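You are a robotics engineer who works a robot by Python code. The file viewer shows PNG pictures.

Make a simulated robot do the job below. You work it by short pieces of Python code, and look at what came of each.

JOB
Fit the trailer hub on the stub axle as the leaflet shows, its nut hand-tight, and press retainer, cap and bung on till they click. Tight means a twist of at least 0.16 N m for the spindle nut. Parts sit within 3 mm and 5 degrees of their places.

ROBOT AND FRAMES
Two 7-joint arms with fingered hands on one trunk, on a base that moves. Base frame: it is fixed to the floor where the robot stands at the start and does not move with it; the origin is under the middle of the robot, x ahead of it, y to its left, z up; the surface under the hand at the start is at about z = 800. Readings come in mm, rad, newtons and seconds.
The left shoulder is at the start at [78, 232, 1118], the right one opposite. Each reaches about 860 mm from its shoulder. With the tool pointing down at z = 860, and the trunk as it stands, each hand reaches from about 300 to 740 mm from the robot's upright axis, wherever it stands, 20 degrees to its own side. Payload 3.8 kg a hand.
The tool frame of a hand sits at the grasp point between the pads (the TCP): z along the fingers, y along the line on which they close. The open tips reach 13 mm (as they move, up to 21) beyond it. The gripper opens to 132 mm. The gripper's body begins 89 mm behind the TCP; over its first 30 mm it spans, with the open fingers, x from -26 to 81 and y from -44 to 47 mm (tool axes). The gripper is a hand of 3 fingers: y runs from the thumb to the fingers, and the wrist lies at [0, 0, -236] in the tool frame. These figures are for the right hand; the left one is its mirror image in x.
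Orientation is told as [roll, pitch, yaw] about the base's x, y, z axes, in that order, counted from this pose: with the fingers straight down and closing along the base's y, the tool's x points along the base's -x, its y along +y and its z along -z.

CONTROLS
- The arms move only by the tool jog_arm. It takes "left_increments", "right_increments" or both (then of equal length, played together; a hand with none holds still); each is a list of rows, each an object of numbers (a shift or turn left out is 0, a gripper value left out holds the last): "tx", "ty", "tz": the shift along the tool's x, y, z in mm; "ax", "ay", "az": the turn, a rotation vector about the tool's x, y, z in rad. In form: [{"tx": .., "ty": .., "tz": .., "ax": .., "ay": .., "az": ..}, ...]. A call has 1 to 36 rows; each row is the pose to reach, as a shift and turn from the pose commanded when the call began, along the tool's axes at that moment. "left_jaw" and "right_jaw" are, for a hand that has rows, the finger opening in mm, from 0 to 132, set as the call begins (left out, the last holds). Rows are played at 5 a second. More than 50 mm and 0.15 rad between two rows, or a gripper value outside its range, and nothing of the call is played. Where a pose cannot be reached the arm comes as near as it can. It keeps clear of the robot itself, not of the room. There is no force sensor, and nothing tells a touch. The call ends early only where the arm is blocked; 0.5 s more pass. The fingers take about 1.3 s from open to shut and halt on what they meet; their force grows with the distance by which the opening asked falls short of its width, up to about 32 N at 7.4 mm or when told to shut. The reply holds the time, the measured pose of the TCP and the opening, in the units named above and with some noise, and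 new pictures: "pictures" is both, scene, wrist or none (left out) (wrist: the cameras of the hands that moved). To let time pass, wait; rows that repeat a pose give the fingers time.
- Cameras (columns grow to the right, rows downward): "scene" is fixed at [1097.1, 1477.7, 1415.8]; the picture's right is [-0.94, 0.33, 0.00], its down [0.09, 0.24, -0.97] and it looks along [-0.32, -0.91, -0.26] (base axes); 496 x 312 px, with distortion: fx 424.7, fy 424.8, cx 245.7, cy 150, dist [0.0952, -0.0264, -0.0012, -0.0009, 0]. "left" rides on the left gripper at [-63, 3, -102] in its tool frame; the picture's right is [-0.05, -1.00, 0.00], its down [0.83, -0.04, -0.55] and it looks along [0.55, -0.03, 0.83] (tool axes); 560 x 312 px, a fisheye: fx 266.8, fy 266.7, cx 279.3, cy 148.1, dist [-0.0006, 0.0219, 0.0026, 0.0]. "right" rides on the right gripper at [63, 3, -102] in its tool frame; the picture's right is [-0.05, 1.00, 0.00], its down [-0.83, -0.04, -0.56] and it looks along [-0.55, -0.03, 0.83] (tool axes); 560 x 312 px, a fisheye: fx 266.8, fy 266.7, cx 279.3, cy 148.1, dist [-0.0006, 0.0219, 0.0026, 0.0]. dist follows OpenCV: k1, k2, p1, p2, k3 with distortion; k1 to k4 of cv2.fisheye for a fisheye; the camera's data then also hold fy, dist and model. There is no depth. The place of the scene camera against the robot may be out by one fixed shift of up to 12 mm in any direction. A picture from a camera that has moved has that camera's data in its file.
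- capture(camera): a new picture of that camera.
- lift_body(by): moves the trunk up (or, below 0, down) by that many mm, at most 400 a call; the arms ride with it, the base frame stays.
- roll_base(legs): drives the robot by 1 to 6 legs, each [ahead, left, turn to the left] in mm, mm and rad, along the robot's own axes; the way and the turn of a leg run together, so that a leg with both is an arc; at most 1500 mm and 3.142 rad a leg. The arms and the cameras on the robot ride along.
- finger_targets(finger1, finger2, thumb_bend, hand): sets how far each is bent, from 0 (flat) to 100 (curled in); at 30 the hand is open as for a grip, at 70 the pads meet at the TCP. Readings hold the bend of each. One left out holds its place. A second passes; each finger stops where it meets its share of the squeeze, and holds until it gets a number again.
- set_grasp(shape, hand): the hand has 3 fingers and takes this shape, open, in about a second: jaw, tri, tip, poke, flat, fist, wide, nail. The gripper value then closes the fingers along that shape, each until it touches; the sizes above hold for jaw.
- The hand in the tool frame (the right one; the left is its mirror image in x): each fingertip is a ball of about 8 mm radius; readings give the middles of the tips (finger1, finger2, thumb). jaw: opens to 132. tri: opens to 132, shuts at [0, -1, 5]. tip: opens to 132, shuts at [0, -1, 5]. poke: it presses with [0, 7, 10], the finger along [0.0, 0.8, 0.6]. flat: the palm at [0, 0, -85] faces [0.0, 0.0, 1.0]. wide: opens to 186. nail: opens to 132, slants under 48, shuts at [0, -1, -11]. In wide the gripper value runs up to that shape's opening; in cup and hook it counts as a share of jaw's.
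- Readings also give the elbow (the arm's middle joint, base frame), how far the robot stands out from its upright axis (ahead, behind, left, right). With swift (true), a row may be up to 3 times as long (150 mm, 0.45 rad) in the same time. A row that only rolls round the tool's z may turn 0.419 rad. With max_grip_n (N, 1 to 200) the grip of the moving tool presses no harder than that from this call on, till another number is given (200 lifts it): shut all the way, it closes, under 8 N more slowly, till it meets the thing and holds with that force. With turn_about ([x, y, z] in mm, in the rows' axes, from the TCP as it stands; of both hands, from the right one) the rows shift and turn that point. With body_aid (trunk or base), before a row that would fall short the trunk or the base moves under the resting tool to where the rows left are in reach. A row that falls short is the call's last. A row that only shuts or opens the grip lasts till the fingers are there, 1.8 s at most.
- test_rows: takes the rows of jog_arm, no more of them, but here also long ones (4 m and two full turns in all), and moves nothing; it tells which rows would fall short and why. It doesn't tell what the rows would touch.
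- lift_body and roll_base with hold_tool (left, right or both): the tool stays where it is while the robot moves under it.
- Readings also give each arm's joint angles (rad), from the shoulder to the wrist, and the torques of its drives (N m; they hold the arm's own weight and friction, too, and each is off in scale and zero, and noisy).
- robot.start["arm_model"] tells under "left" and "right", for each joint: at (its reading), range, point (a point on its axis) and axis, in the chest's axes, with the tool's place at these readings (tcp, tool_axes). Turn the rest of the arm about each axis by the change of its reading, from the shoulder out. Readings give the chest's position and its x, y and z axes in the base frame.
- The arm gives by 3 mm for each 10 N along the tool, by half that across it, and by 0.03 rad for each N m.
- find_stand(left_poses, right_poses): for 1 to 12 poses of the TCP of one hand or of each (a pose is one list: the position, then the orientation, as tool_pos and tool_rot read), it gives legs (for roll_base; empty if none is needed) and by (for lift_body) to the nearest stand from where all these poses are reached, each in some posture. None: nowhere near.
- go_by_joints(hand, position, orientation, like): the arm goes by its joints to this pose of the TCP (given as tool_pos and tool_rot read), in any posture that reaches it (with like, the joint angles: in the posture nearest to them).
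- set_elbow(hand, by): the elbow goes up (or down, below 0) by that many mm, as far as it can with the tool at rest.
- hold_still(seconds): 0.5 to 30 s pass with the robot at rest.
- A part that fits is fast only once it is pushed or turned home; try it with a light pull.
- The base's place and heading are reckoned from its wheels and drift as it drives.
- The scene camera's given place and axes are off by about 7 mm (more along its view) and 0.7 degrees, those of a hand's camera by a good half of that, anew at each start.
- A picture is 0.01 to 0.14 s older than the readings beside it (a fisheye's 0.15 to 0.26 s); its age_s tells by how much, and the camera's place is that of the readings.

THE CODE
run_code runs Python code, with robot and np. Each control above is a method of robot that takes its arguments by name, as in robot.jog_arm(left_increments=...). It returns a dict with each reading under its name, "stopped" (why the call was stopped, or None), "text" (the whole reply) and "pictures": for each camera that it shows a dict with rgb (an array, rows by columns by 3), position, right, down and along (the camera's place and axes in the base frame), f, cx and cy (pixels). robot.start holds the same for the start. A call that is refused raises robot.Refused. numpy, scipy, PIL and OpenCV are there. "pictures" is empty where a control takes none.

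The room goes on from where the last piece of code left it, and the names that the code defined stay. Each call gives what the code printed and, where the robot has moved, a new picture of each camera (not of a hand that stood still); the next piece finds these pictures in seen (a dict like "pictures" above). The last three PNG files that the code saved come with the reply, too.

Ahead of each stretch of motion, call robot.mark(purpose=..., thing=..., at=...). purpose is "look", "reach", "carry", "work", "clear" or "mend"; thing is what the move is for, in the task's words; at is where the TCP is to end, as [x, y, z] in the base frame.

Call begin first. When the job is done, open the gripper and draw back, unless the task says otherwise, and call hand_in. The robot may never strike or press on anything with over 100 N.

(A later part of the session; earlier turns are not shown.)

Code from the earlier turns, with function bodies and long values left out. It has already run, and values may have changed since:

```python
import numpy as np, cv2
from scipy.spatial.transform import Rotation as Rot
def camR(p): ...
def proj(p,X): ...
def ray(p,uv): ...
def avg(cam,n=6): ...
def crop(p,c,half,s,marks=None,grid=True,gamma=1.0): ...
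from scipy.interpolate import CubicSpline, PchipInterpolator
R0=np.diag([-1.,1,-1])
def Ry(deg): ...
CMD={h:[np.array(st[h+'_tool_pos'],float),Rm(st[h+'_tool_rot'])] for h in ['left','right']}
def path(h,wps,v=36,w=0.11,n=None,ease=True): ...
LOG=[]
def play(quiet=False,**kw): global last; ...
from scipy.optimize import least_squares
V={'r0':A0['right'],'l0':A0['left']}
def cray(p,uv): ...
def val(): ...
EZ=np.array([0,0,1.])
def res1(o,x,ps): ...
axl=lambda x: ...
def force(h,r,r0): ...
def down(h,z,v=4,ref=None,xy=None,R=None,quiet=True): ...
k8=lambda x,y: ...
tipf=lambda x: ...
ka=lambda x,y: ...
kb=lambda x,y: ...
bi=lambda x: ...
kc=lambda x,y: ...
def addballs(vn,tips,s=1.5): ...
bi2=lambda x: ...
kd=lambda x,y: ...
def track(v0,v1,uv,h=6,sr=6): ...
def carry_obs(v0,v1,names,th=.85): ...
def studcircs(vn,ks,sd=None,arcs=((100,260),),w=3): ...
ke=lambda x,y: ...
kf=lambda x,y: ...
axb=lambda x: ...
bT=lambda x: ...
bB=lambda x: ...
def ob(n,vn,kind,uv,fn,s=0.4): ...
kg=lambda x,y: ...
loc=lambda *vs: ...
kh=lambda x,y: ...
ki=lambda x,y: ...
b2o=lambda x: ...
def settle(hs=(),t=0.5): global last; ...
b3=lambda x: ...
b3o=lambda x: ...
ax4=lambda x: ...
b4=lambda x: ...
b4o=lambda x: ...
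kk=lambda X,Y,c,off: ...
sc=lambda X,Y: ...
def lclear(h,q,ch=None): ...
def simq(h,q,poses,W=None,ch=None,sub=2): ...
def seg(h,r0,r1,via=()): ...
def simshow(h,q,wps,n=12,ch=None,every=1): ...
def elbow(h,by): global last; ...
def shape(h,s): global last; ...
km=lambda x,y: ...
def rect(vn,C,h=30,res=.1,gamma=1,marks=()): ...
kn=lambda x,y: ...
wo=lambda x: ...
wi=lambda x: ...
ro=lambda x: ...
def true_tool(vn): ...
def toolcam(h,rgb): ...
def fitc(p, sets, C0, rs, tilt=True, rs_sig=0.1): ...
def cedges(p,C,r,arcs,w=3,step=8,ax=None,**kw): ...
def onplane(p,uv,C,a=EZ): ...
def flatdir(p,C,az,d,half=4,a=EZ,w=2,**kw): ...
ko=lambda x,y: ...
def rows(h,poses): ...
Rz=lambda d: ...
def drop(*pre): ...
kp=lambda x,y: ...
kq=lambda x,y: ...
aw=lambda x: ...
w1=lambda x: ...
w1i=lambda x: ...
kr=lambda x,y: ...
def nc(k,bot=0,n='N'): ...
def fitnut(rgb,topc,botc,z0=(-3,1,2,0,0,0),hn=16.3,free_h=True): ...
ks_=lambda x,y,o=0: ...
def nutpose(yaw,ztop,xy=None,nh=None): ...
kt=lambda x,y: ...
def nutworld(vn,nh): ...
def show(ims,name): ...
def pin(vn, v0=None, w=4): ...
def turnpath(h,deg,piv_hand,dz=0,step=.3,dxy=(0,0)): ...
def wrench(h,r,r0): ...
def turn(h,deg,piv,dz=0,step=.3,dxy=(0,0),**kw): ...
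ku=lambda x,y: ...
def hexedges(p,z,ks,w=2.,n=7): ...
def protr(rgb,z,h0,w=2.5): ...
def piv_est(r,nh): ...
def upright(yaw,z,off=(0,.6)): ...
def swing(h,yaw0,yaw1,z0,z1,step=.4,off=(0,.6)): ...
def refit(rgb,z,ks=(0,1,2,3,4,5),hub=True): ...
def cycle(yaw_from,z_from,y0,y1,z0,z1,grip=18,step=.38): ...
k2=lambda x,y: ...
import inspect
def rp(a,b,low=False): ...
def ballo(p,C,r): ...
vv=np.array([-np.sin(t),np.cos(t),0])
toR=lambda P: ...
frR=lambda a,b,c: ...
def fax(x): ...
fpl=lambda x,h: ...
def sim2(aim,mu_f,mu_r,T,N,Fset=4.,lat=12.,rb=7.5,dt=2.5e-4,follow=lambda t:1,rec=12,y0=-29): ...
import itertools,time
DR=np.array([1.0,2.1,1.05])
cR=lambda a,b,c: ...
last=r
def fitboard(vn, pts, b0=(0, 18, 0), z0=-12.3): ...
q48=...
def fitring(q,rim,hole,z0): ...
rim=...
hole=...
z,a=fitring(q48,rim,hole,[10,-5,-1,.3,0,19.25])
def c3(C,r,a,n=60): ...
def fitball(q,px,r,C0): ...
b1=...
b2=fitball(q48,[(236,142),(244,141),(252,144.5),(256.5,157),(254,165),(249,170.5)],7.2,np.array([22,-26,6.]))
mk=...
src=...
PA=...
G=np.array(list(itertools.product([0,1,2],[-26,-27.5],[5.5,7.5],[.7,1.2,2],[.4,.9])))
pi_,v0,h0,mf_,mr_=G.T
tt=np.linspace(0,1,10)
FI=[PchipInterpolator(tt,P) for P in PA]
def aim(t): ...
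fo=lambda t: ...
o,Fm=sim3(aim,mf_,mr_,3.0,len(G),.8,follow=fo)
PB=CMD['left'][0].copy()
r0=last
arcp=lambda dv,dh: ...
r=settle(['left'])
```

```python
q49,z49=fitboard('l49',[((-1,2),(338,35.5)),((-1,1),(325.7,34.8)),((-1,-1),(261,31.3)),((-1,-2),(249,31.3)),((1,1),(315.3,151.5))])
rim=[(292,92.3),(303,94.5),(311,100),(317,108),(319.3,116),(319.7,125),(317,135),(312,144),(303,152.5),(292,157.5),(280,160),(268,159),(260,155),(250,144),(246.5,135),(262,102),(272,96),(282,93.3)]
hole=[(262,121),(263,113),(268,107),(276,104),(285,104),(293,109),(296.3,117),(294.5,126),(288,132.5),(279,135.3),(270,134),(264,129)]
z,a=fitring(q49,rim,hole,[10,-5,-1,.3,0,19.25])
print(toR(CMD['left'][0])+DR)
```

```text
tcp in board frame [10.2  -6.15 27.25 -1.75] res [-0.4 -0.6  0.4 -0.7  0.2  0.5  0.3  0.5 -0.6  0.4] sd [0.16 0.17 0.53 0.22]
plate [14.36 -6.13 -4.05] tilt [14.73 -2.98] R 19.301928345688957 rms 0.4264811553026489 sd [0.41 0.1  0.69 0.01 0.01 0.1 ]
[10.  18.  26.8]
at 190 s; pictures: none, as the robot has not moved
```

```python
P1=np.array([(0,0),(1.6,.8),(3.2,4),(6,9),(9.8,14.5)]);s1=np.r_[0,np.cumsum(np.linalg.norm(np.diff(P1,axis=0),axis=1))];f1=PchipInterpolator(s1/s1[-1],P1)
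G=np.array(list(itertools.product([-26.5,-27.7],[.15,.3,.5,.8,1.3],[.3,.8],[.25,.8])));v0,mf_,mr_,Wb=G.T
def aim(t):
    s=np.clip((t-.1)/1.2,0,1);Q=f1(s);return v0+Q[0],6.6+Q[1]+0*v0,0*v0
for mass in [8e-6,23e-6]:
    o,Fm=sim3(aim,mf_,mr_,1.8,len(G),Wb,mr=mass,follow=fo,rec=9)
    print('mass',mass)
    for i,g_ in enumerate(G): print(g_,o[:,i,0].round().astype(int),o[-1,i,[1,2,5]].round(1),'F',Fm[i].round(1))
# weights of earlier parts from torques
H=[r for r in LOG if 10<r['clock']<31]
print([(r['clock'],force('right',r,LOG[[x['clock'] for x in LOG].index(30.0)]).round(1)) for r in H if 18<r['clock']<23])
print([(r['clock'],r['left_width']) for r in LOG if 95<r['clock']<135])
print({k:val()[k] for k in ['rbo','rbi','rwo','rwi','Rn','hn']})
```

```text
mass 8e-06
[-26.5    0.15   0.3    0.25] [13 13 17 22 26 31 32 31 31] [-2.   7.   3.3] F 0.6
[-26.5    0.15   0.3    0.8 ] [13 17 22 27 31 35 38 38 38] [-1.   8.9  3.1] F 1.3
[-26.5    0.15   0.8    0.25] [13 13 16 21 25 30 33 33 33] [-1.8  7.5  3.3] F 0.7
[-26.5    0.15   0.8    0.8 ] [13 17 22 27 31 35 37 37 37] [-1.   8.9  3.1] F 1.2
[-26.5    0.3    0.3    0.25] [13 17 22 26 31 35 38 38 38] [-1.   9.   3.7] F 0.6
[-26.5   0.3   0.3   0.8] [13 17 22 27 31 36 38 38 38] [-0.8  9.1  3.2] F 1.2
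[-26.5    0.3    0.8    0.25] [13 17 22 26 31 35 38 38 38] [-1.   9.   3.7] F 0.7
[-26.5   0.3   0.8   0.8] [13 17 22 27 31 36 38 38 38] [-0.8  9.1  3.2] F 1.2
[-26.5    0.5    0.3    0.25] [13 17 22 26 31 35 38 38 38] [-1.   9.   3.7] F 0.7
[-26.5   0.5   0.3   0.8] [13 17 22 27 31 36 38 38 38] [-0.8  9.1  3.2] F 1.2
[-26.5    0.5    0.8    0.25] [13 17 22 26 31 35 38 38 38] [-1.   9.   3.7] F 0.7
[-26.5   0.5   0.8   0.8] [13 17 22 27 31 36 38 38 38] [-0.8  9.1  3.2] F 1.2
[-26.5    0.8    0.3    0.25] [13 17 22 26 31 35 38 38 38] [-1.   9.   3.7] F 0.7
[-26.5   0.8   0.3   0.8] [13 17 22 27 31 36 38 38 38] [-0.8  9.1  3.2] F 1.2
[-26.5    0.8    0.8    0.25] [13 17 22 27 31 35 38 38 38] [-1.   9.1  3.7] F 0.7
[-26.5   0.8   0.8   0.8] [13 18 22 27 31 36 39 39 39] [-0.8  9.2  3.2] F 1.2
[-26.5    1.3    0.3    0.25] [13 17 22 26 31 35 38 38 38] [-1.   9.   3.7] F 0.7
[-26.5   1.3   0.3   0.8] [13 17 22 27 31 36 38 38 38] [-0.8  9.1  3.2] F 1.2
[-26.5    1.3    0.8    0.25] [13 17 22 27 31 36 38 38 38] [-1.   9.1  3.7] F 0.7
[-26.5   1.3   0.8   0.8] [13 18 22 27 31 36 39 39 39] [-0.8  9.2  3.2] F 1.2
[-27.7    0.15   0.3    0.25] [13 13 17 21 26 30 33 33 33] [-1.8  7.5  2.1] F 0.6
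[-27.7    0.15   0.3    0.8 ] [13 13 17 21 26 31 33 33 33] [-1.6  7.7  1.6] F 1.3
[-27.7    0.15   0.8    0.25] [13 13 17 21 26 30 33 33 33] [-1.7  7.6  2.1] F 0.6
[-27.7    0.15   0.8    0.8 ] [13 13 17 21 26 31 33 33 33] [-1.6  7.7  1.6] F 1.3
[-27.7    0.3    0.3    0.25] [13 13 17 22 26 31 33 33 33] [-1.7  7.7  2.1] F 0.6
[-27.7   0.3   0.3   0.8] [13 13 17 22 26 31 34 34 34] [-1.5  7.8  1.6] F 1.3
[-27.7    0.3    0.8    0.25] [13 13 17 22 26 31 33 33 33] [-1.7  7.7  2.1] F 0.6
[-27.7   0.3   0.8   0.8] [13 13 17 22 27 31 34 34 34] [-1.5  7.8  1.6] F 1.3
[-27.7    0.5    0.3    0.25] [13 13 17 22 26 31 33 33 33] [-1.7  7.7  2.1] F 0.6
[-27.7   0.5   0.3   0.8] [13 13 17 22 27 31 34 34 34] [-1.5  7.8  1.6] F 1.3
[-27.7    0.5    0.8    0.25] [13 13 17 22 26 31 33 33 33] [-1.7  7.7  2.1] F 0.6
[-27.7   0.5   0.8   0.8] [13 13 17 22 27 31 34 34 34] [-1.5  7.9  1.6] F 1.3
[-27.7    0.8    0.3    0.25] [13 13 17 22 26 31 34 34 34] [-1.7  7.8  2.1] F 0.6
[-27.7   0.8   0.3   0.8] [13 13 17 22 27 31 34 34 34] [-1.5  7.9  1.6] F 1.3
[-27.7    0.8    0.8    0.25] [13 16 20 25 29 34 36 36 36] [-1.3  8.5  2.3] F 0.6
[-27.7   0.8   0.8   0.8] [13 16 21 25 30 34 37 37 37] [-1.1  8.6  1.8] F 1.3
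[-27.7    1.3    0.3    0.25] [13 13 17 22 27 31 34 34 34] [-1.6  7.8  2.1] F 0.6
[-27.7   1.3   0.3   0.8] [13 13 18 22 27 32 34 34 34] [-1.5  7.9  1.6] F 1.3
[-27.7    1.3    0.8    0.25] [14 18 23 27 32 36 39 39 39] [-0.9  9.2  2.6] F 0.6
[-27.7   1.3   0.8   0.8] [14 18 23 28 32 37 39 39 39] [-0.8  9.3  2.1] F 1.2
mass 2.3e-05
[-26.5    0.15   0.3    0.25] [13 13 13 13 13 13 13 13 13] [-3.3  1.4  2.9] F 0.7
[-26.5    0.15   0.3    0.8 ] [13 13 18 23 27 32 35 35 35] [-1.4  8.   2.8] F 1.3
[-26.5    0.15   0.8    0.25] [13 13 13 13 13 13 13 13 13] [-3.3  1.4  2.9] F 0.8
[-26.5    0.15   0.8    0.8 ] [13 14 18 22 27 32 34 34 34] [-1.5  7.9  2.8] F 1.3
[-26.5    0.3    0.3    0.25] [13 13 13 18 23 27 30 30 30] [-2.2  6.5  3.3] F 0.7
[-26.5   0.3   0.3   0.8] [13 17 22 27 31 36 38 38 38] [-0.9  9.1  3.1] F 1.3
[-26.5    0.3    0.8    0.25] [13 13 13 16 21 25 28 28 28] [-2.4  6.   3.3] F 0.8
[-26.5   0.3   0.8   0.8] [13 17 22 27 31 36 38 38 38] [-0.9  9.1  3.1] F 1.3
[-26.5    0.5    0.3    0.25] [13 16 21 25 30 34 37 37 37] [-1.1  8.8  3.5] F 0.7
[-26.5   0.5   0.3   0.8] [13 17 22 27 31 36 38 38 38] [-0.8  9.1  3.1] F 1.3
[-26.5    0.5    0.8    0.25] [13 16 21 25 30 34 37 37 37] [-1.2  8.7  3.5] F 0.8
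[-26.5   0.5   0.8   0.8] [13 17 22 27 31 36 38 38 38] [-0.8  9.1  3.1] F 1.3
[-26.5    0.8    0.3    0.25] [13 17 22 26 31 35 38 38 38] [-1.   9.   3.6] F 0.7
[-26.5   0.8   0.3   0.8] [13 17 22 27 31 36 38 38 38] [-0.8  9.1  3.1] F 1.3
[-26.5    0.8    0.8    0.25] [13 17 22 27 31 36 38 38 38] [-1.   9.1  3.7] F 0.8
[-26.5   0.8   0.8   0.8] [13 18 22 27 31 36 39 39 39] [-0.8  9.1  3.2] F 1.3
[-26.5    1.3    0.3    0.25] [13 17 22 26 31 35 38 38 38] [-1.   9.   3.6] F 0.7
[-26.5   1.3   0.3   0.8] [13 17 22 27 31 36 38 38 38] [-0.8  9.1  3.1] F 1.3
[-26.5    1.3    0.8    0.25] [14 18 23 27 31 36 38 38 38] [-0.9  9.1  3.7] F 0.8
[-26.5   1.3   0.8   0.8] [14 18 23 27 32 36 39 39 39] [-0.8  9.2  3.2] F 1.3
[-27.7    0.15   0.3    0.25] [13 13 13 13 13 13 13 13 13] [-3.3  1.4  1.7] F 0.7
[-27.7    0.15   0.3    0.8 ] [13 13 16 20 25 30 32 32 32] [-1.7  7.3  1.5] F 1.4
[-27.7    0.15   0.8    0.25] [13 13 13 13 13 13 13 13 13] [-3.4  1.4  1.7] F 0.7
[-27.7    0.15   0.8    0.8 ] [13 13 16 20 25 30 33 33 33] [-1.7  7.4  1.5] F 1.4
[-27.7    0.3    0.3    0.25] [13 13 14 18 23 27 30 30 30] [-2.1  6.6  2.1] F 0.7
[-27.7   0.3   0.3   0.8] [13 13 16 21 26 30 33 33 33] [-1.6  7.5  1.5] F 1.3
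[-27.7    0.3    0.8    0.25] [13 13 14 16 21 25 28 28 28] [-2.3  6.1  2.1] F 0.7
[-27.7   0.3   0.8   0.8] [13 13 17 21 26 31 33 33 33] [-1.6  7.6  1.5] F 1.3
[-27.7    0.5    0.3    0.25] [13 13 17 21 26 30 33 33 33] [-1.7  7.5  2.1] F 0.7
[-27.7   0.5   0.3   0.8] [13 13 17 21 26 31 33 33 33] [-1.6  7.7  1.5] F 1.3
[-27.7    0.5    0.8    0.25] [13 13 17 21 26 31 33 33 33] [-1.7  7.6  2.1] F 0.7
[-27.7   0.5   0.8   0.8] [13 13 17 22 26 31 34 34 34] [-1.6  7.7  1.6] F 1.3
[-27.7    0.8    0.3    0.25] [13 13 17 22 26 31 33 33 33] [-1.7  7.6  2.1] F 0.7
[-27.7   0.8   0.3   0.8] [13 13 17 22 26 31 34 34 34] [-1.5  7.8  1.6] F 1.3
[-27.7    0.8    0.8    0.25] [14 16 20 25 29 34 37 37 37] [-1.3  8.5  2.3] F 0.7
[-27.7   0.8   0.8   0.8] [14 16 21 25 30 34 37 37 37] [-1.1  8.6  1.8] F 1.3
[-27.7    1.3    0.3    0.25] [13 13 17 22 26 31 33 33 33] [-1.7  7.7  2.1] F 0.7
[-27.7   1.3   0.3   0.8] [13 13 17 22 27 31 34 34 34] [-1.5  7.8  1.6] F 1.3
[-27.7    1.3    0.8    0.25] [14 18 23 27 32 36 39 39 39] [-1.   9.1  2.6] F 0.7
[-27.7   1.3   0.8   0.8] [14 18 23 28 32 37 39 39 39] [-0.8  9.2  2.1] F 1.3
[(18.5, array([  0.7,   0.2, -19.1])), (20.2, array([  0.1,  -0.4, -17.6])), (21.5, array([  0.5,  -0.3, -16.1])), (22.7, array([  2.2,   0.6, -17.2]))]
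[(95.9, 49.0), (97.6, 24.3), (98.8, 23.6), (103.2, 23.0), (103.7, 23.0), (104.9, 23.0), (105.4, 23.0), (106.1, 23.0), (106.7, 23.0), (107.4, 23.0), (108.2, 22.5), (109.0, 22.5), (109.6, 22.4), (110.2, 22.6), (110.7, 22.6), (112.8, 24.1), (113.3, 24.1), (116.0, 24.1), (117.1, 45.0), (120.9, 44.5), (121.4, 44.5), (122.9, 24.6), (126.9, 23.7), (127.4, 23.7), (132.1, 42.6)]
{'rbo': np.float64(18.6), 'rbi': np.float64(13.7), 'rwo': np.float64(19.044619594694606), 'rwi': np.float64(9.701586334290186), 'Rn': np.float64(16.48186658206254), 'hn': np.float64(17.0)}
at 190 s; pictures: none, as the robot has not moved
```

```python
def sim4(aim,mu_f,mu_r,T,N,Wb=.8,mu_t=.6,m=25e-6,dt=4e-4,rec=None,R0_=18.7,init=(-5.7,-2.3,13.5)):
    I=m*135;g=9810;k=10.;c=2*np.sqrt(k*m)*.3;Z=np.zeros(N);R0_=R0_+Z
    tau=Z+np.radians(init[2]);y=Z+init[0]+4.3*np.sin(tau);z=Z+init[1]+4.3*np.cos(tau);vy=Z.copy();vz=Z.copy();w=Z.copy();by=Z.copy();bv=Z.copy()
    A=aim(0);BY=np.array([A[0]+Z,A[2]+Z]);BZ=np.array([A[1]+Z,A[3]+Z]);BVY=BY*0;BVZ=BY*0;mf=4e-5
    vr=np.array([-R0_,R0_,-19.4+Z,19.4+Z]);vzt=np.array([0,0,12.5,12.5])[:,None]-4.3
    cy=np.array([15.1,20.7,-15.1,-20.7])[:,None];S=np.zeros((15,N));out=[];Fm=Z.copy();n=int(T/dt);rec=[int(t/dt)-1 for t in rec]
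    for it in range(n):
        cs,sn=np.cos(tau),np.sin(tau);A=aim(it*dt);AY=np.array([A[0]+Z,A[2]+Z]);AZ=np.array([A[1]+Z,A[3]+Z])
        py=y+vr*cs+vzt*sn;pz=z-vr*sn+vzt*cs
        d1=-6.6-pz;ny1=np.zeros_like(py);nz1=ny1+1
        e=np.abs(py-by)-17.9;dx=2.8-np.abs(e);dz=-pz;side=dx<dz;d2=np.minimum(dx,dz);ny2=np.where(side,np.sign(e)*np.sign(py-by),0);nz2=1.-side
        ro=(cy+by-y)*cs+z*sn;ze=(cy+by-y)*sn-z*cs+4.3;wd=R0_+(19.4-R0_)*ze/12.5
        dr=wd-np.abs(ro);da=6.25-np.abs(ze-6.25);sd=dr<da;d3=np.minimum(dr,da);nr=np.where(sd,-np.sign(ro),0);na=np.where(sd,(19.4-R0_)/12.5,-np.sign(ze-6.25))
        ny3=nr*cs+na*sn;nz3=-nr*sn+na*cs
        QY=BY[[0,1,1]];QZ=BZ[[0,1,1]];ro=(QY-y)*cs-(QZ-z)*sn;ze=(QY-y)*sn+(QZ-z)*cs+4.3;rad=np.hypot(ro,np.array([12,.01,.01])[:,None])
        qr=rad-np.clip(rad,np.array([0,17.3,9.75])[:,None],np.array([R0_+.2,19.3+Z,R0_]));qa=ze-np.clip(ze,0,np.array([12.5,12.5,1.5])[:,None]);di=np.hypot(qr,qa)+1e-9;rb=np.array([7.2,8.3,8.3])[:,None];d4=rb-di
        nr=-qr/di*ro/rad;na=-qa/di;ny4=nr*cs+na*sn;nz4=-nr*sn+na*cs
        D=np.vstack([d1,d2,d3,d4]);NY=np.vstack([ny1,ny2,ny3,ny4]);NZ=np.vstack([nz1,nz2,nz3,nz4])
        PY=np.vstack([py,py,cy+by,QY+rb*ny4])-y;PZ=np.vstack([pz,pz,0*pz,QZ+rb*nz4])-z
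        UY=vy+w*PZ;UZ=vz-w*PY;UY[:12]-=bv;UY[12:]-=BVY[[0,1,1]];UZ[12:]-=BVZ[[0,1,1]]
        nn=np.hypot(NY,NZ)+1e-9;TY=-NZ/nn;TZ=NY/nn
        fn=np.where(D>0,np.maximum(k*D-c*(UY*NY+UZ*NZ),0),0);ut=UY*TY+UZ*TZ
        lim=fn*mu_r;lim[12:]=fn[12:]*mu_f
        S=np.clip(S-.6*k*ut*dt,-lim,lim);ft=np.clip(S-.3*c*ut,-lim,lim)
        FY=fn*NY+ft*TY;FZ=fn*NZ+ft*TZ
        vy+=FY.sum(0)/m*dt;vz+=(FZ.sum(0)/m-g)*dt;w+=(PZ*FY-PY*FZ).sum(0)/I*dt
        bv+=-FY[:12].sum(0)/8e-5*dt;fr_=mu_t*(Wb+FZ[:12].sum(0))/8e-5*dt;bv=np.sign(bv)*np.maximum(np.abs(bv)-np.maximum(fr_,0),0);by+=bv*dt
        y+=vy*dt;z+=vz*dt;tau+=w*dt
        GY=np.array([FY[12],FY[13]+FY[14]]);GZ=np.array([FZ[12],FZ[13]+FZ[14]]);sy=np.clip(5*(AY-BY),-5,5)
        BVY+=(sy-.03*BVY-GY)/mf*dt;BVZ+=(3*(AZ-BZ)-.03*BVZ-GZ)/mf*dt;BY+=BVY*dt;BZ+=BVZ*dt
        Fm=np.maximum(Fm,np.hypot(GY,GZ).max(0))
        if it in rec: out.append(np.c_[np.degrees(tau),y-by,z,by])
    return np.array(out),Fm
def trial(W,G,ds=.35,**kw):
    W=np.array(W,float);ts=np.arange(len(W))*ds+.1
    def aim(t):
        q=[np.interp(t,ts,W[:,i]) for i in range(4)];return q[0]+G[:,2],q[1]+G[:,3],q[2]+G[:,2],q[3]+G[:,3]
    o,Fm=sim4(aim,G[:,0],G[:,1],ts[-1]+.6,len(G),rec=list(ts[1:])+[ts[-1]+.55],**kw)
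    for i,g_ in enumerate(G): print(g_,o[:,i,0].round().astype(int),o[-1,i,1:].round(),'F',Fm[i].round())
    return o
G=np.array([(a,b,*e) for a in [.05,.2,.4,.7,1.1] for b in [.15,.5,.9] for e in [(0,0),(1,1),(-1,-.7)]])
W=[(-38,2,26,9.3),(-38,2,14,9.3),(-31,2,12,9.3),(-27,5.5,11,9),(-22,8.3,11,9),(-16,9,15,10),(-10,12,25,12),(-4,18,40,18),(4,24,55,24),(14,27,65,27),(26,27,77,27)]
o=trial(W,G)
```

```text
[0.05 0.15 0.   0.  ] [ 21  29  41  54  54  60  76  87 118 180 180] [59.  2.  0.] F 0.0
[0.05 0.15 1.   1.  ] [ 19  30  41  52  53  62  79  87 137 180 180] [59.  2.  0.] F 1.0
[ 0.05  0.15 -1.   -0.7 ] [ 23  28  41  55  56  57  73  87 107 180 180] [59.  2.  0.] F 0.0
[0.05 0.5  0.   0.  ] [ 21  29  41  54  69  87 103 124 197 197 197] [26.  7.  0.] F 1.0
[0.05 0.5  1.   1.  ] [ 19  30  41  53  67  85 100 115 203 199 199] [24.  8.  0.] F 1.0
[ 0.05  0.5  -1.   -0.7 ] [ 23  28  41  55  71  89 105 146 194 194 194] [30.  6.  0.] F 1.0
[0.05 0.9  0.   0.  ] [ 16  29  39  78  78  86 108 126 196 196 196] [28.  7. -4.] F 3.0
[0.05 0.9  1.   1.  ] [14 14 16 19 19 18 21 32 39 40 39] [-1. 10. 43.] F 6.0
[ 0.05  0.9  -1.   -0.7 ] [ 18  28  40  57  66  85 102 122 195 195 195] [29.  6. -4.] F 2.0
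[0.2  0.15 0.   0.  ] [ 21  29  41  54  54  58  76  87 118 180 180] [59.  2.  0.] F 0.0
[0.2  0.15 1.   1.  ] [ 19  30  41  52  53  61  79  87 137 180 180] [59.  2.  0.] F 1.0
[ 0.2   0.15 -1.   -0.7 ] [ 23  28  41  55  56  57  74  87 107 180 180] [59.  2.  0.] F 0.0
[0.2 0.5 0.  0. ] [ 21  29  41  54  69  88 103 125 197 197 197] [26.  7.  0.] F 1.0
[0.2 0.5 1.  1. ] [ 19  30  41  53  67  85 100 115 203 199 199] [24.  8.  0.] F 1.0
[ 0.2  0.5 -1.  -0.7] [ 23  28  41  55  71  89 105 148 194 194 194] [29.  6.  0.] F 1.0
[0.2 0.9 0.  0. ] [ 19  29  41  54  68  87 103 118 196 195 195] [29.  6. -1.] F 1.0
[0.2 0.9 1.  1. ] [ 16  28  40  53  64  86 107 190 191 191 191] [37.  5. -4.] F 4.0
[ 0.2  0.9 -1.  -0.7] [ 20  28  41  54  70  90 106 160 195 195 195] [29.  6. -2.] F 1.0
[0.4  0.15 0.   0.  ] [ 21  29  41  54  54  57  76  87 118 180 180] [60.  2.  0.] F 0.0
[0.4  0.15 1.   1.  ] [ 19  30  41  52  52  60  79  87 137 180 180] [59.  2.  0.] F 3.0
[ 0.4   0.15 -1.   -0.7 ] [ 22  28  41  55  56  56  74  87 107 180 180] [59.  2.  0.] F 0.0
[0.4 0.5 0.  0. ] [ 21  29  41  54  70  88 103 125 197 197 197] [26.  7.  0.] F 1.0
[0.4 0.5 1.  1. ] [ 19  30  41  53  67  85 100 115 203 199 199] [24.  8.  0.] F 2.0
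[ 0.4  0.5 -1.  -0.7] [ 22  28  41  55  71  89 105 150 194 194 194] [30.  6.  0.] F 1.0
[0.4 0.9 0.  0. ] [ 20  29  41  54  69  88 104 127 196 196 196] [28.  6. -0.] F 1.0
[0.4 0.9 1.  1. ] [ 18  30  41  53  66  86 100 115 168 195 195] [29.  6. -0.] F 3.0
[ 0.4  0.9 -1.  -0.7] [ 20  28  41  55  71  90 106 171 195 195 195] [29.  6. -1.] F 1.0
[0.7  0.15 0.   0.  ] [ 20  29  41  54  54  56  75  87 117 180 180] [59.  2.  0.] F 2.0
[0.7  0.15 1.   1.  ] [ 19  20  27  52  52  59  78  87 137 180 180] [60.  2.  0.] F 6.0
[ 0.7   0.15 -1.   -0.7 ] [ 22  28  41  55  56  53  72  87 107 180 180] [60.  2.  0.] F 0.0
[0.7 0.5 0.  0. ] [ 20  29  41  54  70  88 103 125 198 198 198] [25.  7.  0.] F 4.0
[0.7 0.5 1.  1. ] [ 19  20  27  57  73  90 105 136 197 197 197] [26.  7.  0.] F 6.0
[ 0.7  0.5 -1.  -0.7] [ 21  28  41  55  71  89 105 152 194 194 194] [30.  6.  0.] F 1.0
[0.7 0.9 0.  0. ] [ 19  20  41  54  69  88 104 129 195 195 195] [29.  6. -0.] F 5.0
[0.7 0.9 1.  1. ] [ 18  19  27  45  69  87 102 117 174 195 195] [28.  6. -0.] F 6.0
[ 0.7  0.9 -1.  -0.7] [ 20  28  41  55  71  90 106 173 194 194 194] [31.  6. -1.] F 1.0
[1.1  0.15 0.   0.  ] [ 20  21  28  54  57  73  92 113 196 180 180] [42.  2.  0.] F 5.0
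[1.1  0.15 1.   1.  ] [19 20 26 33 35 35 44 58 76 90 90] [19. 19. 19.] F 5.0
[ 1.1   0.15 -1.   -0.7 ] [ 21  27  39  54  59  87  89 111 184 180 180] [43.  2.  0.] F 3.0
[1.1 0.5 0.  0. ] [ 19  21  27  33  67  86 101 117 199 199 199] [24.  8.  0.] F 5.0
[1.1 0.5 1.  1. ] [ 18  19  26  32  34  35  46  59  78 103 103] [16. 21. 21.] F 5.0
[ 1.1  0.5 -1.  -0.7] [ 21  27  39  54  58  89  93 111 194 200 200] [24.  8.  0.] F 3.0
[1.1 0.9 0.  0. ] [ 19  20  27  32  31  33  69  91 125 180 180] [42.  2. -0.] F 5.0
[1.1 0.9 1.  1. ] [ 18  19  25  32  34  61  78  96 118 195 195] [28.  6.  7.] F 5.0
[ 1.1  0.9 -1.  -0.7] [ 20  21  42  56  73  92 108 195 194 194 194] [30.  6. -1.] F 5.0
at 190 s; pictures: none, as the robot has not moved
```

```python
def rigid(f,phi,L): return (f[0],f[1],f[0]+L*np.cos(np.radians(phi)),f[1]+L*np.sin(np.radians(phi)))
G=np.array([(a,b,*e) for a in [.05,.25,.6,1.] for b in [.15,.5,.9] for e in [(0,0),(1,1),(-1,1),(1,-.5)]])
L=42
W=[rigid((-33.5,1.7),7.2,60),rigid((-47,1.7),7.2,60),rigid((-47+18*.992,1.7+18*.125),7.2,L),rigid((-27,7.5),2.5,L),rigid((-22,9),1,L),rigid((-15,10),1,L),rigid((-9,13),2,L),rigid((-3,18),4,L),rigid((4,23),7,L),rigid((14,26),10,L),rigid((25,27),10,L)]
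print(np.round(W,1))
o=trial(W,G)
```

```text
[[-33.5   1.7  26.    9.2]
 [-47.    1.7  12.5   9.2]
 [-29.1   4.   12.5   9.2]
 [-27.    7.5  15.    9.3]
 [-22.    9.   20.    9.7]
 [-15.   10.   27.   10.7]
 [ -9.   13.   33.   14.5]
 [ -3.   18.   38.9  20.9]
 [  4.   23.   45.7  28.1]
 [ 14.   26.   55.4  33.3]
 [ 25.   27.   66.4  34.3]]
[0.05 0.15 0.   0.  ] [ 23  34  39  41  50  62  78  87 120 180 180] [59.  2.  0.] F 0.0
[0.05 0.15 1.   1.  ] [ 20  34  39  41  54  64  81  87 142 180 180] [60.  2.  0.] F 1.0
[ 0.05  0.15 -1.    1.  ] [ 23  34  39  41  50  63  77  87 106 180 180] [60.  2.  0.] F 0.0
[ 0.05  0.15  1.   -0.5 ] [ 22  33  39  41  51  62  79  87 135 180 180] [50.  2.  0.] F 2.0
[0.05 0.5  0.   0.  ] [ 23  34  42  52  68  87 101 115 199 199 199] [24.  8.  0.] F 1.0
[0.05 0.5  1.   1.  ] [ 20  34  41  51  66  88  98 116 198 199 199] [24.  8.  0.] F 1.0
[ 0.05  0.5  -1.    1.  ] [ 23  34  41  51  66  88  98 111 180 200 200] [24.  8.  0.] F 1.0
[ 0.05  0.5   1.   -0.5 ] [ 22  33  42  52  69  87 103 119 202 202 202] [22.  8.  0.] F 2.0
[0.05 0.9  0.   0.  ] [ 17  33  41  51  67  90 114 133 191 191 191] [37.  5. -5.] F 2.0
[0.05 0.9  1.   1.  ] [14 14 16 18 19 18 18 13 13 13 13] [-4.  2. 21.] F 5.0
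[ 0.05  0.9  -1.    1.  ] [14 14 16 18 19 18 18 13 13 13 13] [-4.  2. 19.] F 5.0
[ 0.05  0.9   1.   -0.5 ] [ 18  33  41  51  68  88 112 131 196 196 196] [28.  7. -3.] F 1.0
[0.25 0.15 0.   0.  ] [ 23  34  39  41  49  61  79  87 120 180 180] [59.  2.  0.] F 1.0
[0.25 0.15 1.   1.  ] [ 20  34  39  41  53  64  81  87 141 180 180] [59.  2.  0.] F 1.0
[ 0.25  0.15 -1.    1.  ] [ 23  34  39  41  50  62  78  87 106 180 180] [59.  2.  0.] F 1.0
[ 0.25  0.15  1.   -0.5 ] [ 22  33  39  41  50  61  80  87 123 180 180] [51.  2.  0.] F 2.0
[0.25 0.5  0.   0.  ] [ 23  34  42  52  68  87 101 115 199 200 200] [24.  8.  0.] F 1.0
[0.25 0.5  1.   1.  ] [ 20  34  42  51  66  88  98 116 198 200 200] [24.  8.  0.] F 1.0
[ 0.25  0.5  -1.    1.  ] [ 23  34  42  51  66  88  98 111 180 200 200] [24.  8.  0.] F 1.0
[ 0.25  0.5   1.   -0.5 ] [ 22  33  42  52  69  87 103 119 202 202 202] [22.  8.  0.] F 2.0
[0.25 0.9  0.   0.  ] [ 20  33  42  51  68  86 102 121 196 196 196] [28.  6. -2.] F 1.0
[0.25 0.9  1.   1.  ] [ 18  34  42  52  67  86 106 123 196 196 196] [28.  7. -2.] F 4.0
[ 0.25  0.9  -1.    1.  ] [ 18  34  42  52  67  87 106 123 195 195 195] [28.  6. -4.] F 4.0
[ 0.25  0.9   1.   -0.5 ] [ 21  33  42  52  68  87 103 121 195 195 195] [29.  6. -1.] F 1.0
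[0.6  0.15 0.   0.  ] [ 22  34  42  43  50  59  77  87 120 180 180] [59.  2.  0.] F 1.0
[0.6  0.15 1.   1.  ] [ 20  26  42  45  51  62  80  87 140 180 180] [60.  2.  0.] F 5.0
[ 0.6   0.15 -1.    1.  ] [ 23  34  42  45  51  60  77  87 107 180 180] [60.  2.  0.] F 1.0
[ 0.6   0.15  1.   -0.5 ] [ 21  33  42  42  49  60  78  87 117 180 180] [50.  2.  0.] F 2.0
[0.6 0.5 0.  0. ] [ 21  34  42  52  68  87 101 115 199 199 199] [24.  8.  0.] F 1.0
[0.6 0.5 1.  1. ] [ 20  35  43  52  68  85 100 116 198 199 199] [24.  8.  0.] F 5.0
[ 0.6  0.5 -1.   1. ] [ 23  34  42  51  66  88  98 111 180 199 199] [24.  8.  0.] F 1.0
[ 0.6  0.5  1.  -0.5] [ 20  33  42  52  69  87 103 119 203 203 203] [22.  8.  0.] F 2.0
[0.6 0.9 0.  0. ] [ 20  33  42  52  68  87 102 117 195 195 195] [28.  6. -1.] F 2.0
[0.6 0.9 1.  1. ] [ 20  34  42  51  66  88  98 116 185 196 196] [28.  7.  0.] F 5.0
[ 0.6  0.9 -1.   1. ] [ 21  34  42  51  66  88  98 114 167 195 195] [29.  6. -1.] F 3.0
[ 0.6  0.9  1.  -0.5] [ 20  34  42  53  70  89 105 120 195 195 195] [29.  6. -0.] F 3.0
[1.   0.15 0.   0.  ] [ 22  25  40  44  47  57  75  87 119 180 180] [59.  2.  0.] F 5.0
[1.   0.15 1.   1.  ] [ 20  23  31  34  36  38  47  62  81  92 109] [28. 17. 17.] F 5.0
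[ 1.    0.15 -1.    1.  ] [ 22  26  41  45  49  58  75  87 107 180 180] [60.  2.  0.] F 5.0
[ 1.    0.15  1.   -0.5 ] [ 21  24  39  43  47  58  77  87 116 180 180] [50.  2.  0.] F 5.0
[1.  0.5 0.  0. ] [ 21  24  41  43  52  69  88 108 191 190 190] [39.  5.  0.] F 5.0
[1.  0.5 1.  1. ] [ 19  23  31  34  36  40  49  64  83 107 107] [17. 21. 19.] F 5.0
[ 1.   0.5 -1.   1. ] [ 22  26  41  47  61  77  92 110 180 200 200] [24.  8.  0.] F 5.0
[ 1.   0.5  1.  -0.5] [ 20  23  29  43  51  68  89 109 185 190 190] [39.  5.  0.] F 5.0
[1.  0.9 0.  0. ] [ 20  23  29  37  52  69  89 109 190 190 190] [39.  5. -1.] F 5.0
[1.  0.9 1.  1. ] [ 19  22  31  34  47  60  77  92 116 198 195] [28.  6.  9.] F 5.0
[ 1.   0.9 -1.   1. ] [ 20  24  39  48  61  78  93 111 145 196 196] [28.  7. -0.] F 5.0
[ 1.   0.9  1.  -0.5] [20 23 29 31 31 30 27 23 19 19 19] [34. 29.  7.] F 5.0
at 190 s; pictures: none, as the robot has not moved
```

```python
BYAW=9.95;t=np.radians(BYAW);u2=np.array([np.cos(t),np.sin(t),0]);v2=np.array([-np.sin(t),np.cos(t),0])
OB2=CMD['left'][0]-u2*10.2-v2*(-6.15)-EZ*26.9     # board origin in the command frame
def hp(f,phi,yf,u=12.3):
    a=np.radians(phi);v=f[0]+yf*np.cos(a)-5.1*np.sin(a);h=f[1]+yf*np.sin(a)+5.1*np.cos(a)
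    return (OB2+u2*u+v2*v+EZ*h,Rot.from_rotvec(u2*a).as_matrix()@Ry(180+BYAW))
w1=[hp((-34.5,15),5,30),hp((-33.7,2.2),7,30)];w2=[hp((-47,2.0),7,30)]
robot.mark(purpose='mend',thing='retainer',at=w2[-1][0].round(1).tolist())
r0=last
r=play(left=path('left',w1,v=5,w=.06),left_jaw=42,max_grip_n=4);print(r['left_fingertips'],force('left',r,r0))
r=play(left=path('left',w2,v=2.6));print(force('left',r,r0))
r=settle(['left'])
V['l50']=avg('left',6)
show([crop(V['l50'],(290,115),85,10,gamma=.55)],'a.png')
```

```text
left pos [615.3 262.7 828.5] err [-1.39  0.78  0.22] rpy° [  -6.59    0.06 -169.88] w 43.1 bend [57.0, 57.0, 57.0]
   q [2.15, 0.908, -2.105, 1.201, -1.103, 1.162, 2.304] tq [17.2, 2.94, 3.41, -2.1, -0.15, 0.01, -0.02] elb [375.7, 348.9, 1189.4]
   t 191.4 stopped None chest [32.9, 0.1, 1103.8]
[[-11.6, 29.4, 5.4], [12.1, 28.9, 5.0], [-0.5, -29.8, 4.5]] [-0.36 -0.44 -0.09]
left pos [620.1 251.9 828.2] err [1.11 3.08 0.12] rpy° [  -6.59    0.06 -170.  ] w 43.3 bend [57.0, 57.0, 57.0]
   q [2.147, 0.878, -2.098, 1.185, -1.1, 1.168, 2.32] tq [17.19, 2.57, 3.33, -2.39, -0.12, 0.04, 0.04] elb [376.2, 339.4, 1184.8]
   t 193.2 stopped None chest [32.7, 0.0, 1103.8]
[-0.3  -0.42 -0.2 ]
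left pos [620.1 251.9 828.2] err [1.11 3.08 0.12] rpy° [  -6.59    0.06 -170.  ] w 43.3 bend [57.0, 57.0, 57.0]
   q [2.147, 0.878, -2.098, 1.185, -1.1, 1.168, 2.32] tq [17.45, 3.0, 3.04, -2.03, -0.08, 0.08, 0.0] elb [376.2, 339.4, 1184.8]
   t 193.7 stopped None chest [32.8, 0.0, 1103.8]
at 194 s; pictures: scene, left, a.png
```

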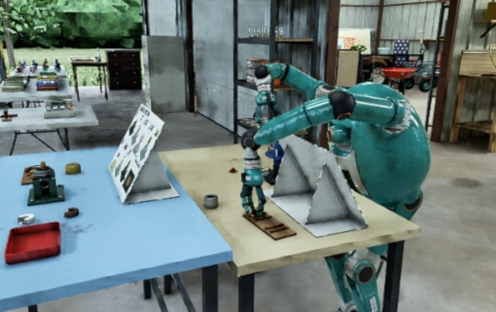

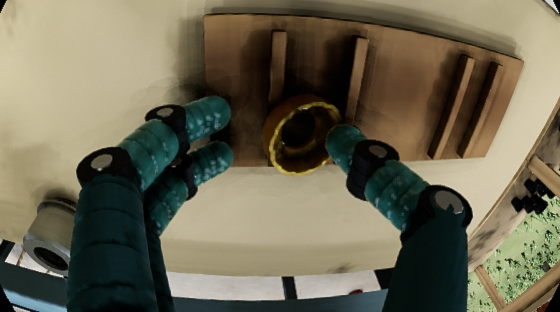

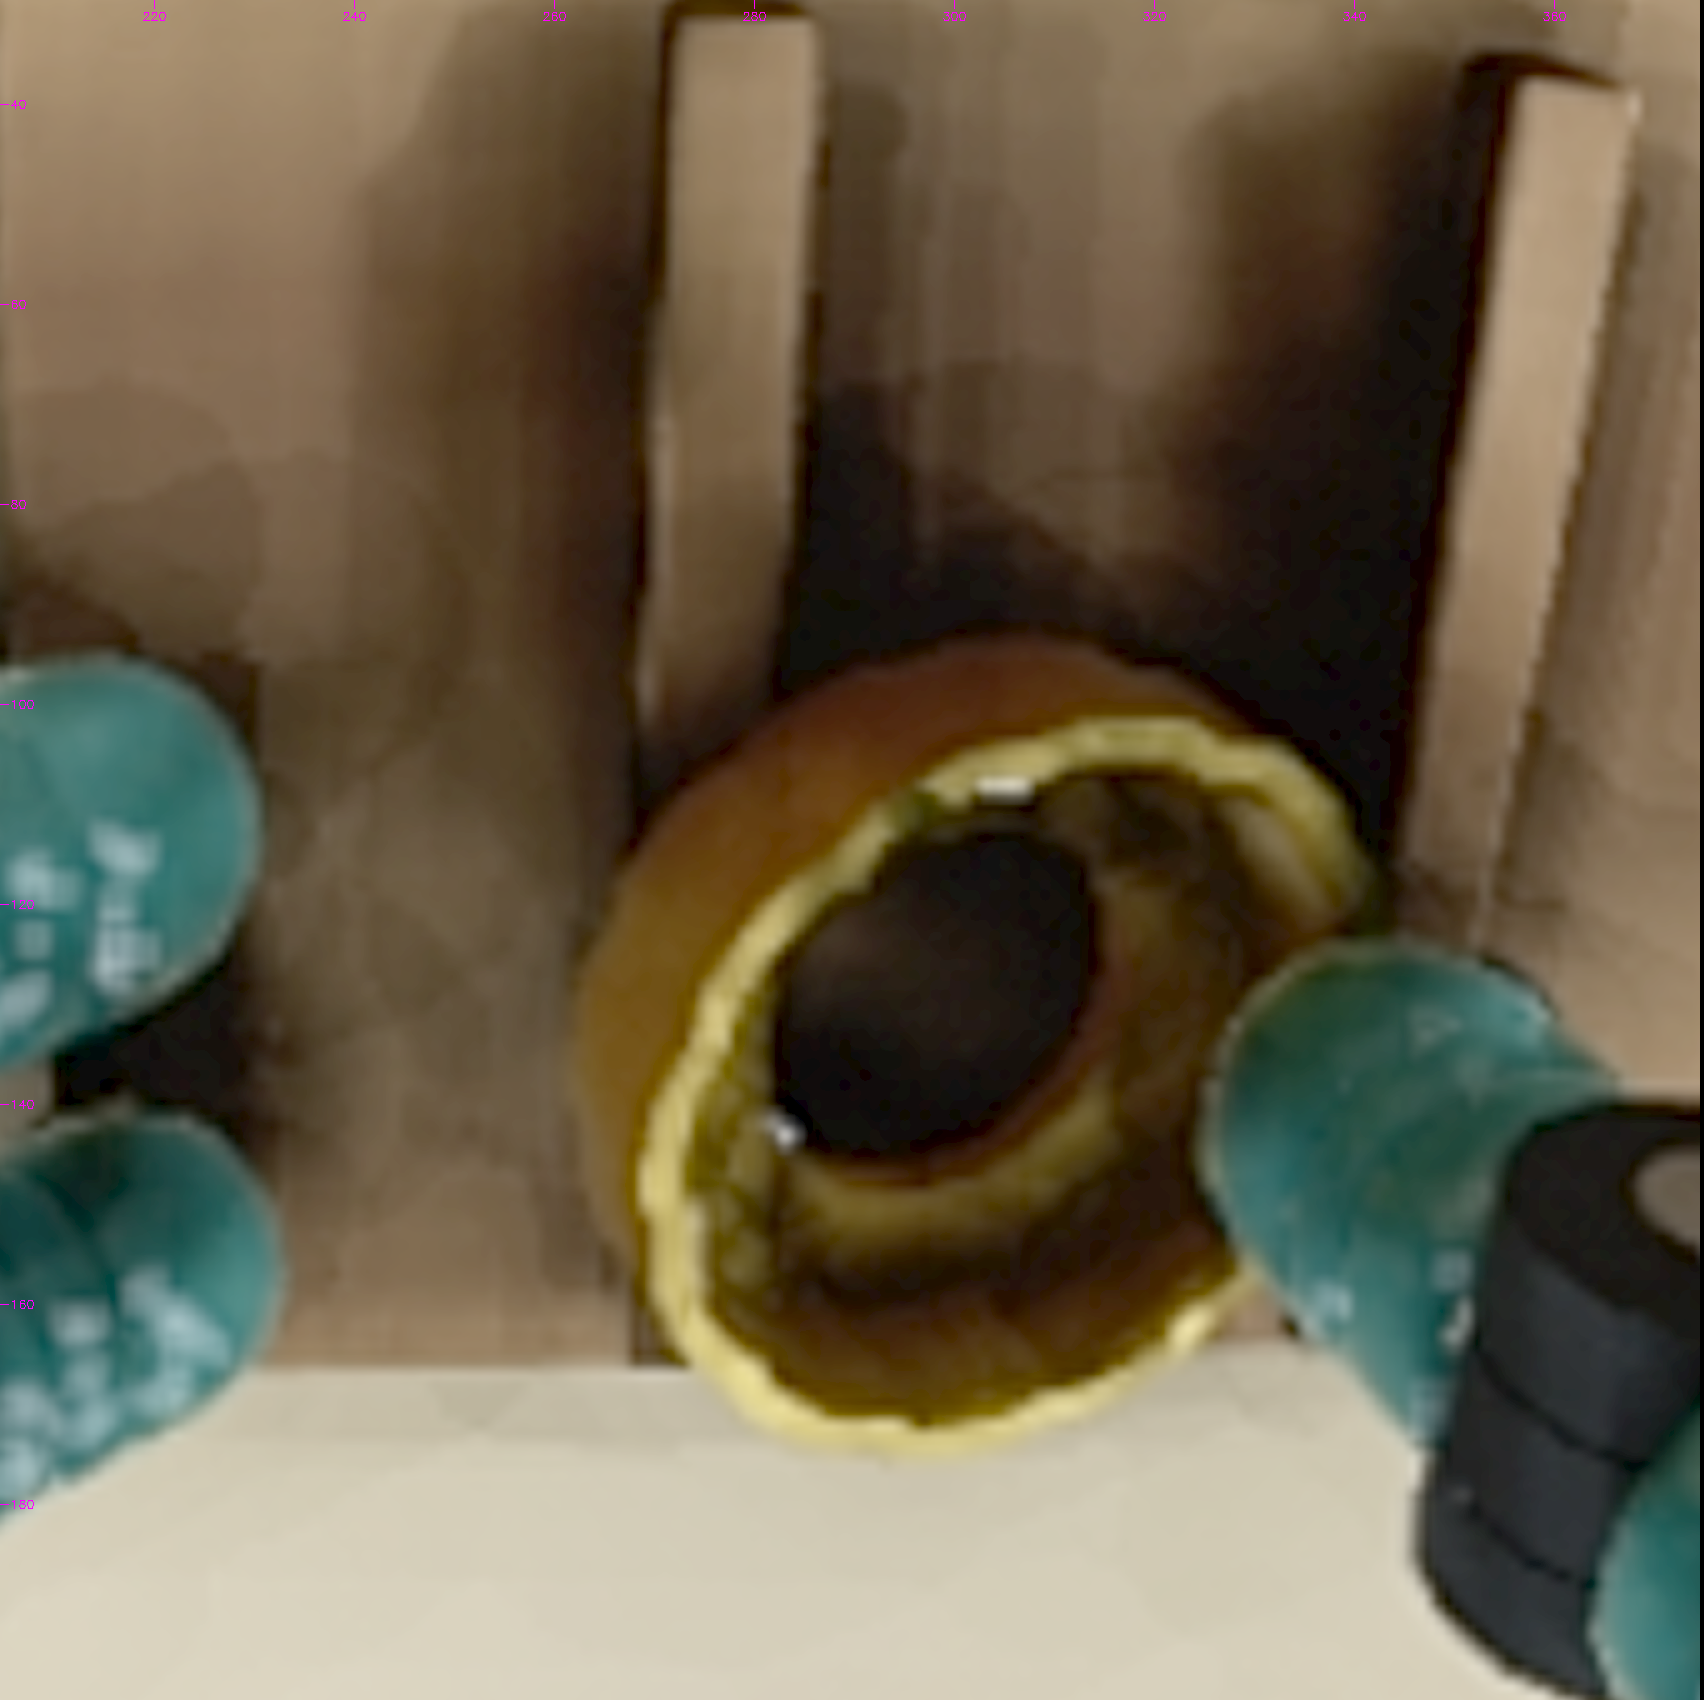

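```python
def fitboard(vn,pts,phi=0,z0=(10,-10,12,0)):
    p=toolcam('left',V[vn]['rgb']);d=val()['RD']
    B=np.array([[a*d[0],np.sign(b)*(d[1] if abs(b)==2 else d[2]),0] if b!='B' else [a*d[4],-d[5],-d[3]] for (a,b),uv in pts]);UV=np.array([uv for k,uv in pts],float)
    RR=lambda z:Rot.from_rotvec([np.radians(z[4]),np.radians(z[5]),0]).as_matrix()@Rz(180+z[3])
    def f(z): return np.r_[(proj(p,(B-z[:3])@RR(z))-UV).ravel()/.5,(z[4]-phi)/.3,z[5]/.2]
    s=least_squares(f,np.r_[z0,phi,0]);z=s.x;R=RR(z)
    q=dict(p);q.update(position=z[:3]+R@p['position'],right=R@p['right'],down=R@p['down'],along=R@p['along'])
    print('tcp in board frame',z.round(2),'res',(s.fun*.5).round(1),'sd',np.sqrt(np.diag(np.linalg.inv(s.jac.T@s.jac))).round(2))
    print('tips',[(z[:3]+R@R0@np.array(t)).round(1) for t in last['left_fingertips']]);return q,z
q50,z50=fitboard('l50',[((-1,2),(368.5,39.2)),((-1,1),(356,37.3)),((-1,-1),(286.5,31.7)),((-1,-2),(272.7,31.2)),((-1,'B'),(204.5,15.5))],6.6)
rim=[(319,101),(331,103),(338,109),(342,117),(327,161),(318,168.5),(307,173),(296,175),(285,174),(276,168.5),(270,159),(268.5,149),(271,137),(277,125),(286,115.5),(296,108),(307,103.5)]
hole=[(282,134),(284,124),(292,117),(302,112.5),(310,113),(314.5,120),(315.5,130),(311,140),(303,146.5),(294,148.3),(286,145)]
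z,a=fitring(q50,rim,hole,[10,-5,-1,.3,0,19.25])
P=np.array(last['left_tool_pos'])-OB2;print('read in old board frame',P@u2,P@v2,P[2]);P=CMD['left'][0]-OB2;print('cmd',P@u2,P@v2,P[2])
print(last['text'])
```

```text
tcp in board frame [ 13.24 -16.45   9.27   0.42   6.77  -0.01] res [-0.2 -0.2  0.7  0.2 -0.4 -0.  -0.5 -0.1  0.5  0.1  0.3 -0. ] sd [0.12 0.22 0.46 0.22 0.28 0.2 ]
tips [array([  1.9, -45.1,   0.4]), array([ 25.5, -44.5,   0.9]), array([12.5, 13.7,  8.3])]
plate [14.82 -5.04 -5.79] tilt [14.98 -1.72] R 19.533384877525723 rms 0.8673660645083938 sd [0.38 0.19 0.59 0.01 0.01 0.1 ]
read in old board frame 13.929924149516543 -15.004273586583574 10.840637477250425
cmd 12.300000000000008 -17.845149102126584 10.718065675525168
clock: 193.7
left_tool_pos: [620.1, 251.9, 828.2]
left_tool_rot: [-0.115, 0.001, -2.967]
left_width: 43.3
left_shape: jaw
left_bend: [57.0, 57.0, 57.0]
left_fingertips: [[-11.6, 29.4, 5.4], [12.1, 28.9, 5.0], [-0.5, -29.8, 4.5]]
left_joint angles: [2.147, 0.878, -2.098, 1.185, -1.1, 1.168, 2.32]
left_joint torques: [17.45, 3.0, 3.04, -2.03, -0.08, 0.08, 0.0]
left_elbow: [376.2, 339.4, 1184.8]
right_tool_pos: [365.0, -240.4, 1005.1]
right_tool_rot: [-0.015, -0.348, 1.621]
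right_width: 52.0
right_shape: jaw
right_bend: [55.0, 54.0, 54.0]
right_fingertips: [[11.9, 34.0, 5.3], [-12.5, 34.0, 5.2], [-1.0, -35.3, 3.9]]
right_joint angles: [1.962, 1.833, -1.257, 2.253, -0.963, 1.332, 0.815]
right_joint torques: [7.75, 2.42, 5.35, -2.14, 0.19, -0.18, -0.02]
right_elbow: [158.1, -532.3, 1206.0]
trunk travel left (down, up): [-400.0, 82.0]
robot x, y, heading: [-1.5, 0.0, 0.004]
stands out: [674.0, 280.0, 418.0, 609.0]
chest position: [32.8, 0.0, 1103.8]
chest axes: [[0.9176, 0.0, -0.3975], [0.0, 1.0, 0.0], [0.3975, 0.0, 0.9176]]
at 194 s; pictures: none, as the robot has not moved
```

```python
def fitring2(q,sets,z0,free=True,show_=None):
    rs=[cray(q,np.array(s[0],float)) for s in sets];ps={'v':(q['position'],camR(q))};V['v']=q
    def ax(z): return np.array([np.sin(z[4]),np.cos(z[4])*np.sin(z[3]),np.cos(z[4])*np.cos(z[3])])
    pr=np.array([19.3,12.5,18.3,9.75,1.5]);sg=np.array([.3,1.5,.15,.15,.5])
    def geo(z,k): return {'rim':(z[6],z[5]),'pl':(0,z[7]),'h0':(0,z[8]),'h1':(z[9],z[8])}[k]
    def f(z):
        a=ax(z);return np.concatenate([res1(('v','circ',r,lambda x,k=s[1]:(z[:3]+a*geo(z,k)[0],geo(z,k)[1],a),1,None),None,ps)/.5 for r,s in zip(rs,sets)]+[(z[5:]-pr)/sg])
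    s=least_squares(f,np.r_[z0,pr]);z=s.x;a=ax(z);print('plate',z[:3],'tilt',np.degrees(z[3:5]),'geo',z[5:],'rms',np.sqrt(np.mean(s.fun**2))*.5,'sd',np.sqrt(np.diag(np.linalg.inv(s.jac.T@s.jac))))
    d=np.array([0,1.,0]);d-=a*(a@d);d/=np.linalg.norm(d);print('  near plate',z[:3]+18.3*d,'near rim',z[:3]+a*z[6]+z[5]*d,'far plate',z[:3]-18.3*d)
    mk=[(proj(q,c3(z[:3]+a*geo(z,k)[0],geo(z,k)[1],a)),(0,255,0)) for k in ['rim','pl','h0','h1']]+[np.array(s[0],float) for s in sets]
    return z,a,mk
pl50=[(262.3,135),(263.5,126),(267,117),(273,109),(285,100),(296,95.2),(308,92.8),(319,95),(263.5,148)]
z,a,m50=fitring2(q50,[(rim,'rim'),(pl50,'pl'),([(315.5,130),(311,140),(303,146.5),(294,148.3)],'h1'),([(282,134),(302,112.5),(310,113)],'h1')],[12,-5,-2,.3,0])
rim48=[(310,104.5),(323,107),(331,113.5),(336,121),(337.3,129),(335.5,141),(331,151.5),(322,163),(311,170.5),(298,175),(288,176),(274,174.3),(264.5,168),(258.3,158.5),(256.8,148),(258.5,138),(265,126),(275,116.5),(285,110),(296,106.5)]
z,a,m48=fitring2(q48,[(rim48,'rim'),([(252,136),(264,110),(272,103),(284,97.5),(297,95.3),(310,98),(320,103)],'pl'),([(273,134),(275,126),(280,119),(287,116),(296,115),(310.5,130),(308,138),(301,144.5),(292,148.5),(283,148.7)],'h1')],[12,-5,-2,.3,0])
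show([crop(q50,(303,133),60,8,m50,gamma=.55),crop(q48,(295,133),60,8,m48,gamma=.55)],'a.png')
V['s4']=avg('scene',6);show([crop(V['s4'],(260,208),22,20,gamma=.6)],'b.png')
```

```text
plate [11.62 -6.15  0.39] tilt [17.29  0.69] geo [19.16 10.19 18.43  9.59  1.4 ] rms 0.4736139416318975 sd [0.54 0.22 1.05 0.01 0.01 0.17 0.33 0.13 0.1  0.31]
  near plate [11.55 11.33 -5.04] near rim [11.67 15.18  4.43] far plate [ 11.69 -23.62   5.83]
plate [ 8.45 -5.93  1.8 ] tilt [17.65  2.97] geo [19.14 10.52 18.42  9.63  1.39] rms 0.41915092444356833 sd [0.53 0.11 1.07 0.01 0.01 0.17 0.35 0.13 0.1  0.31]
  near plate [ 8.15 11.51 -3.74] near rim [ 8.68 15.5   6.02] far plate [  8.75 -23.37   7.33]
at 194 s; pictures: a.png, b.png
```

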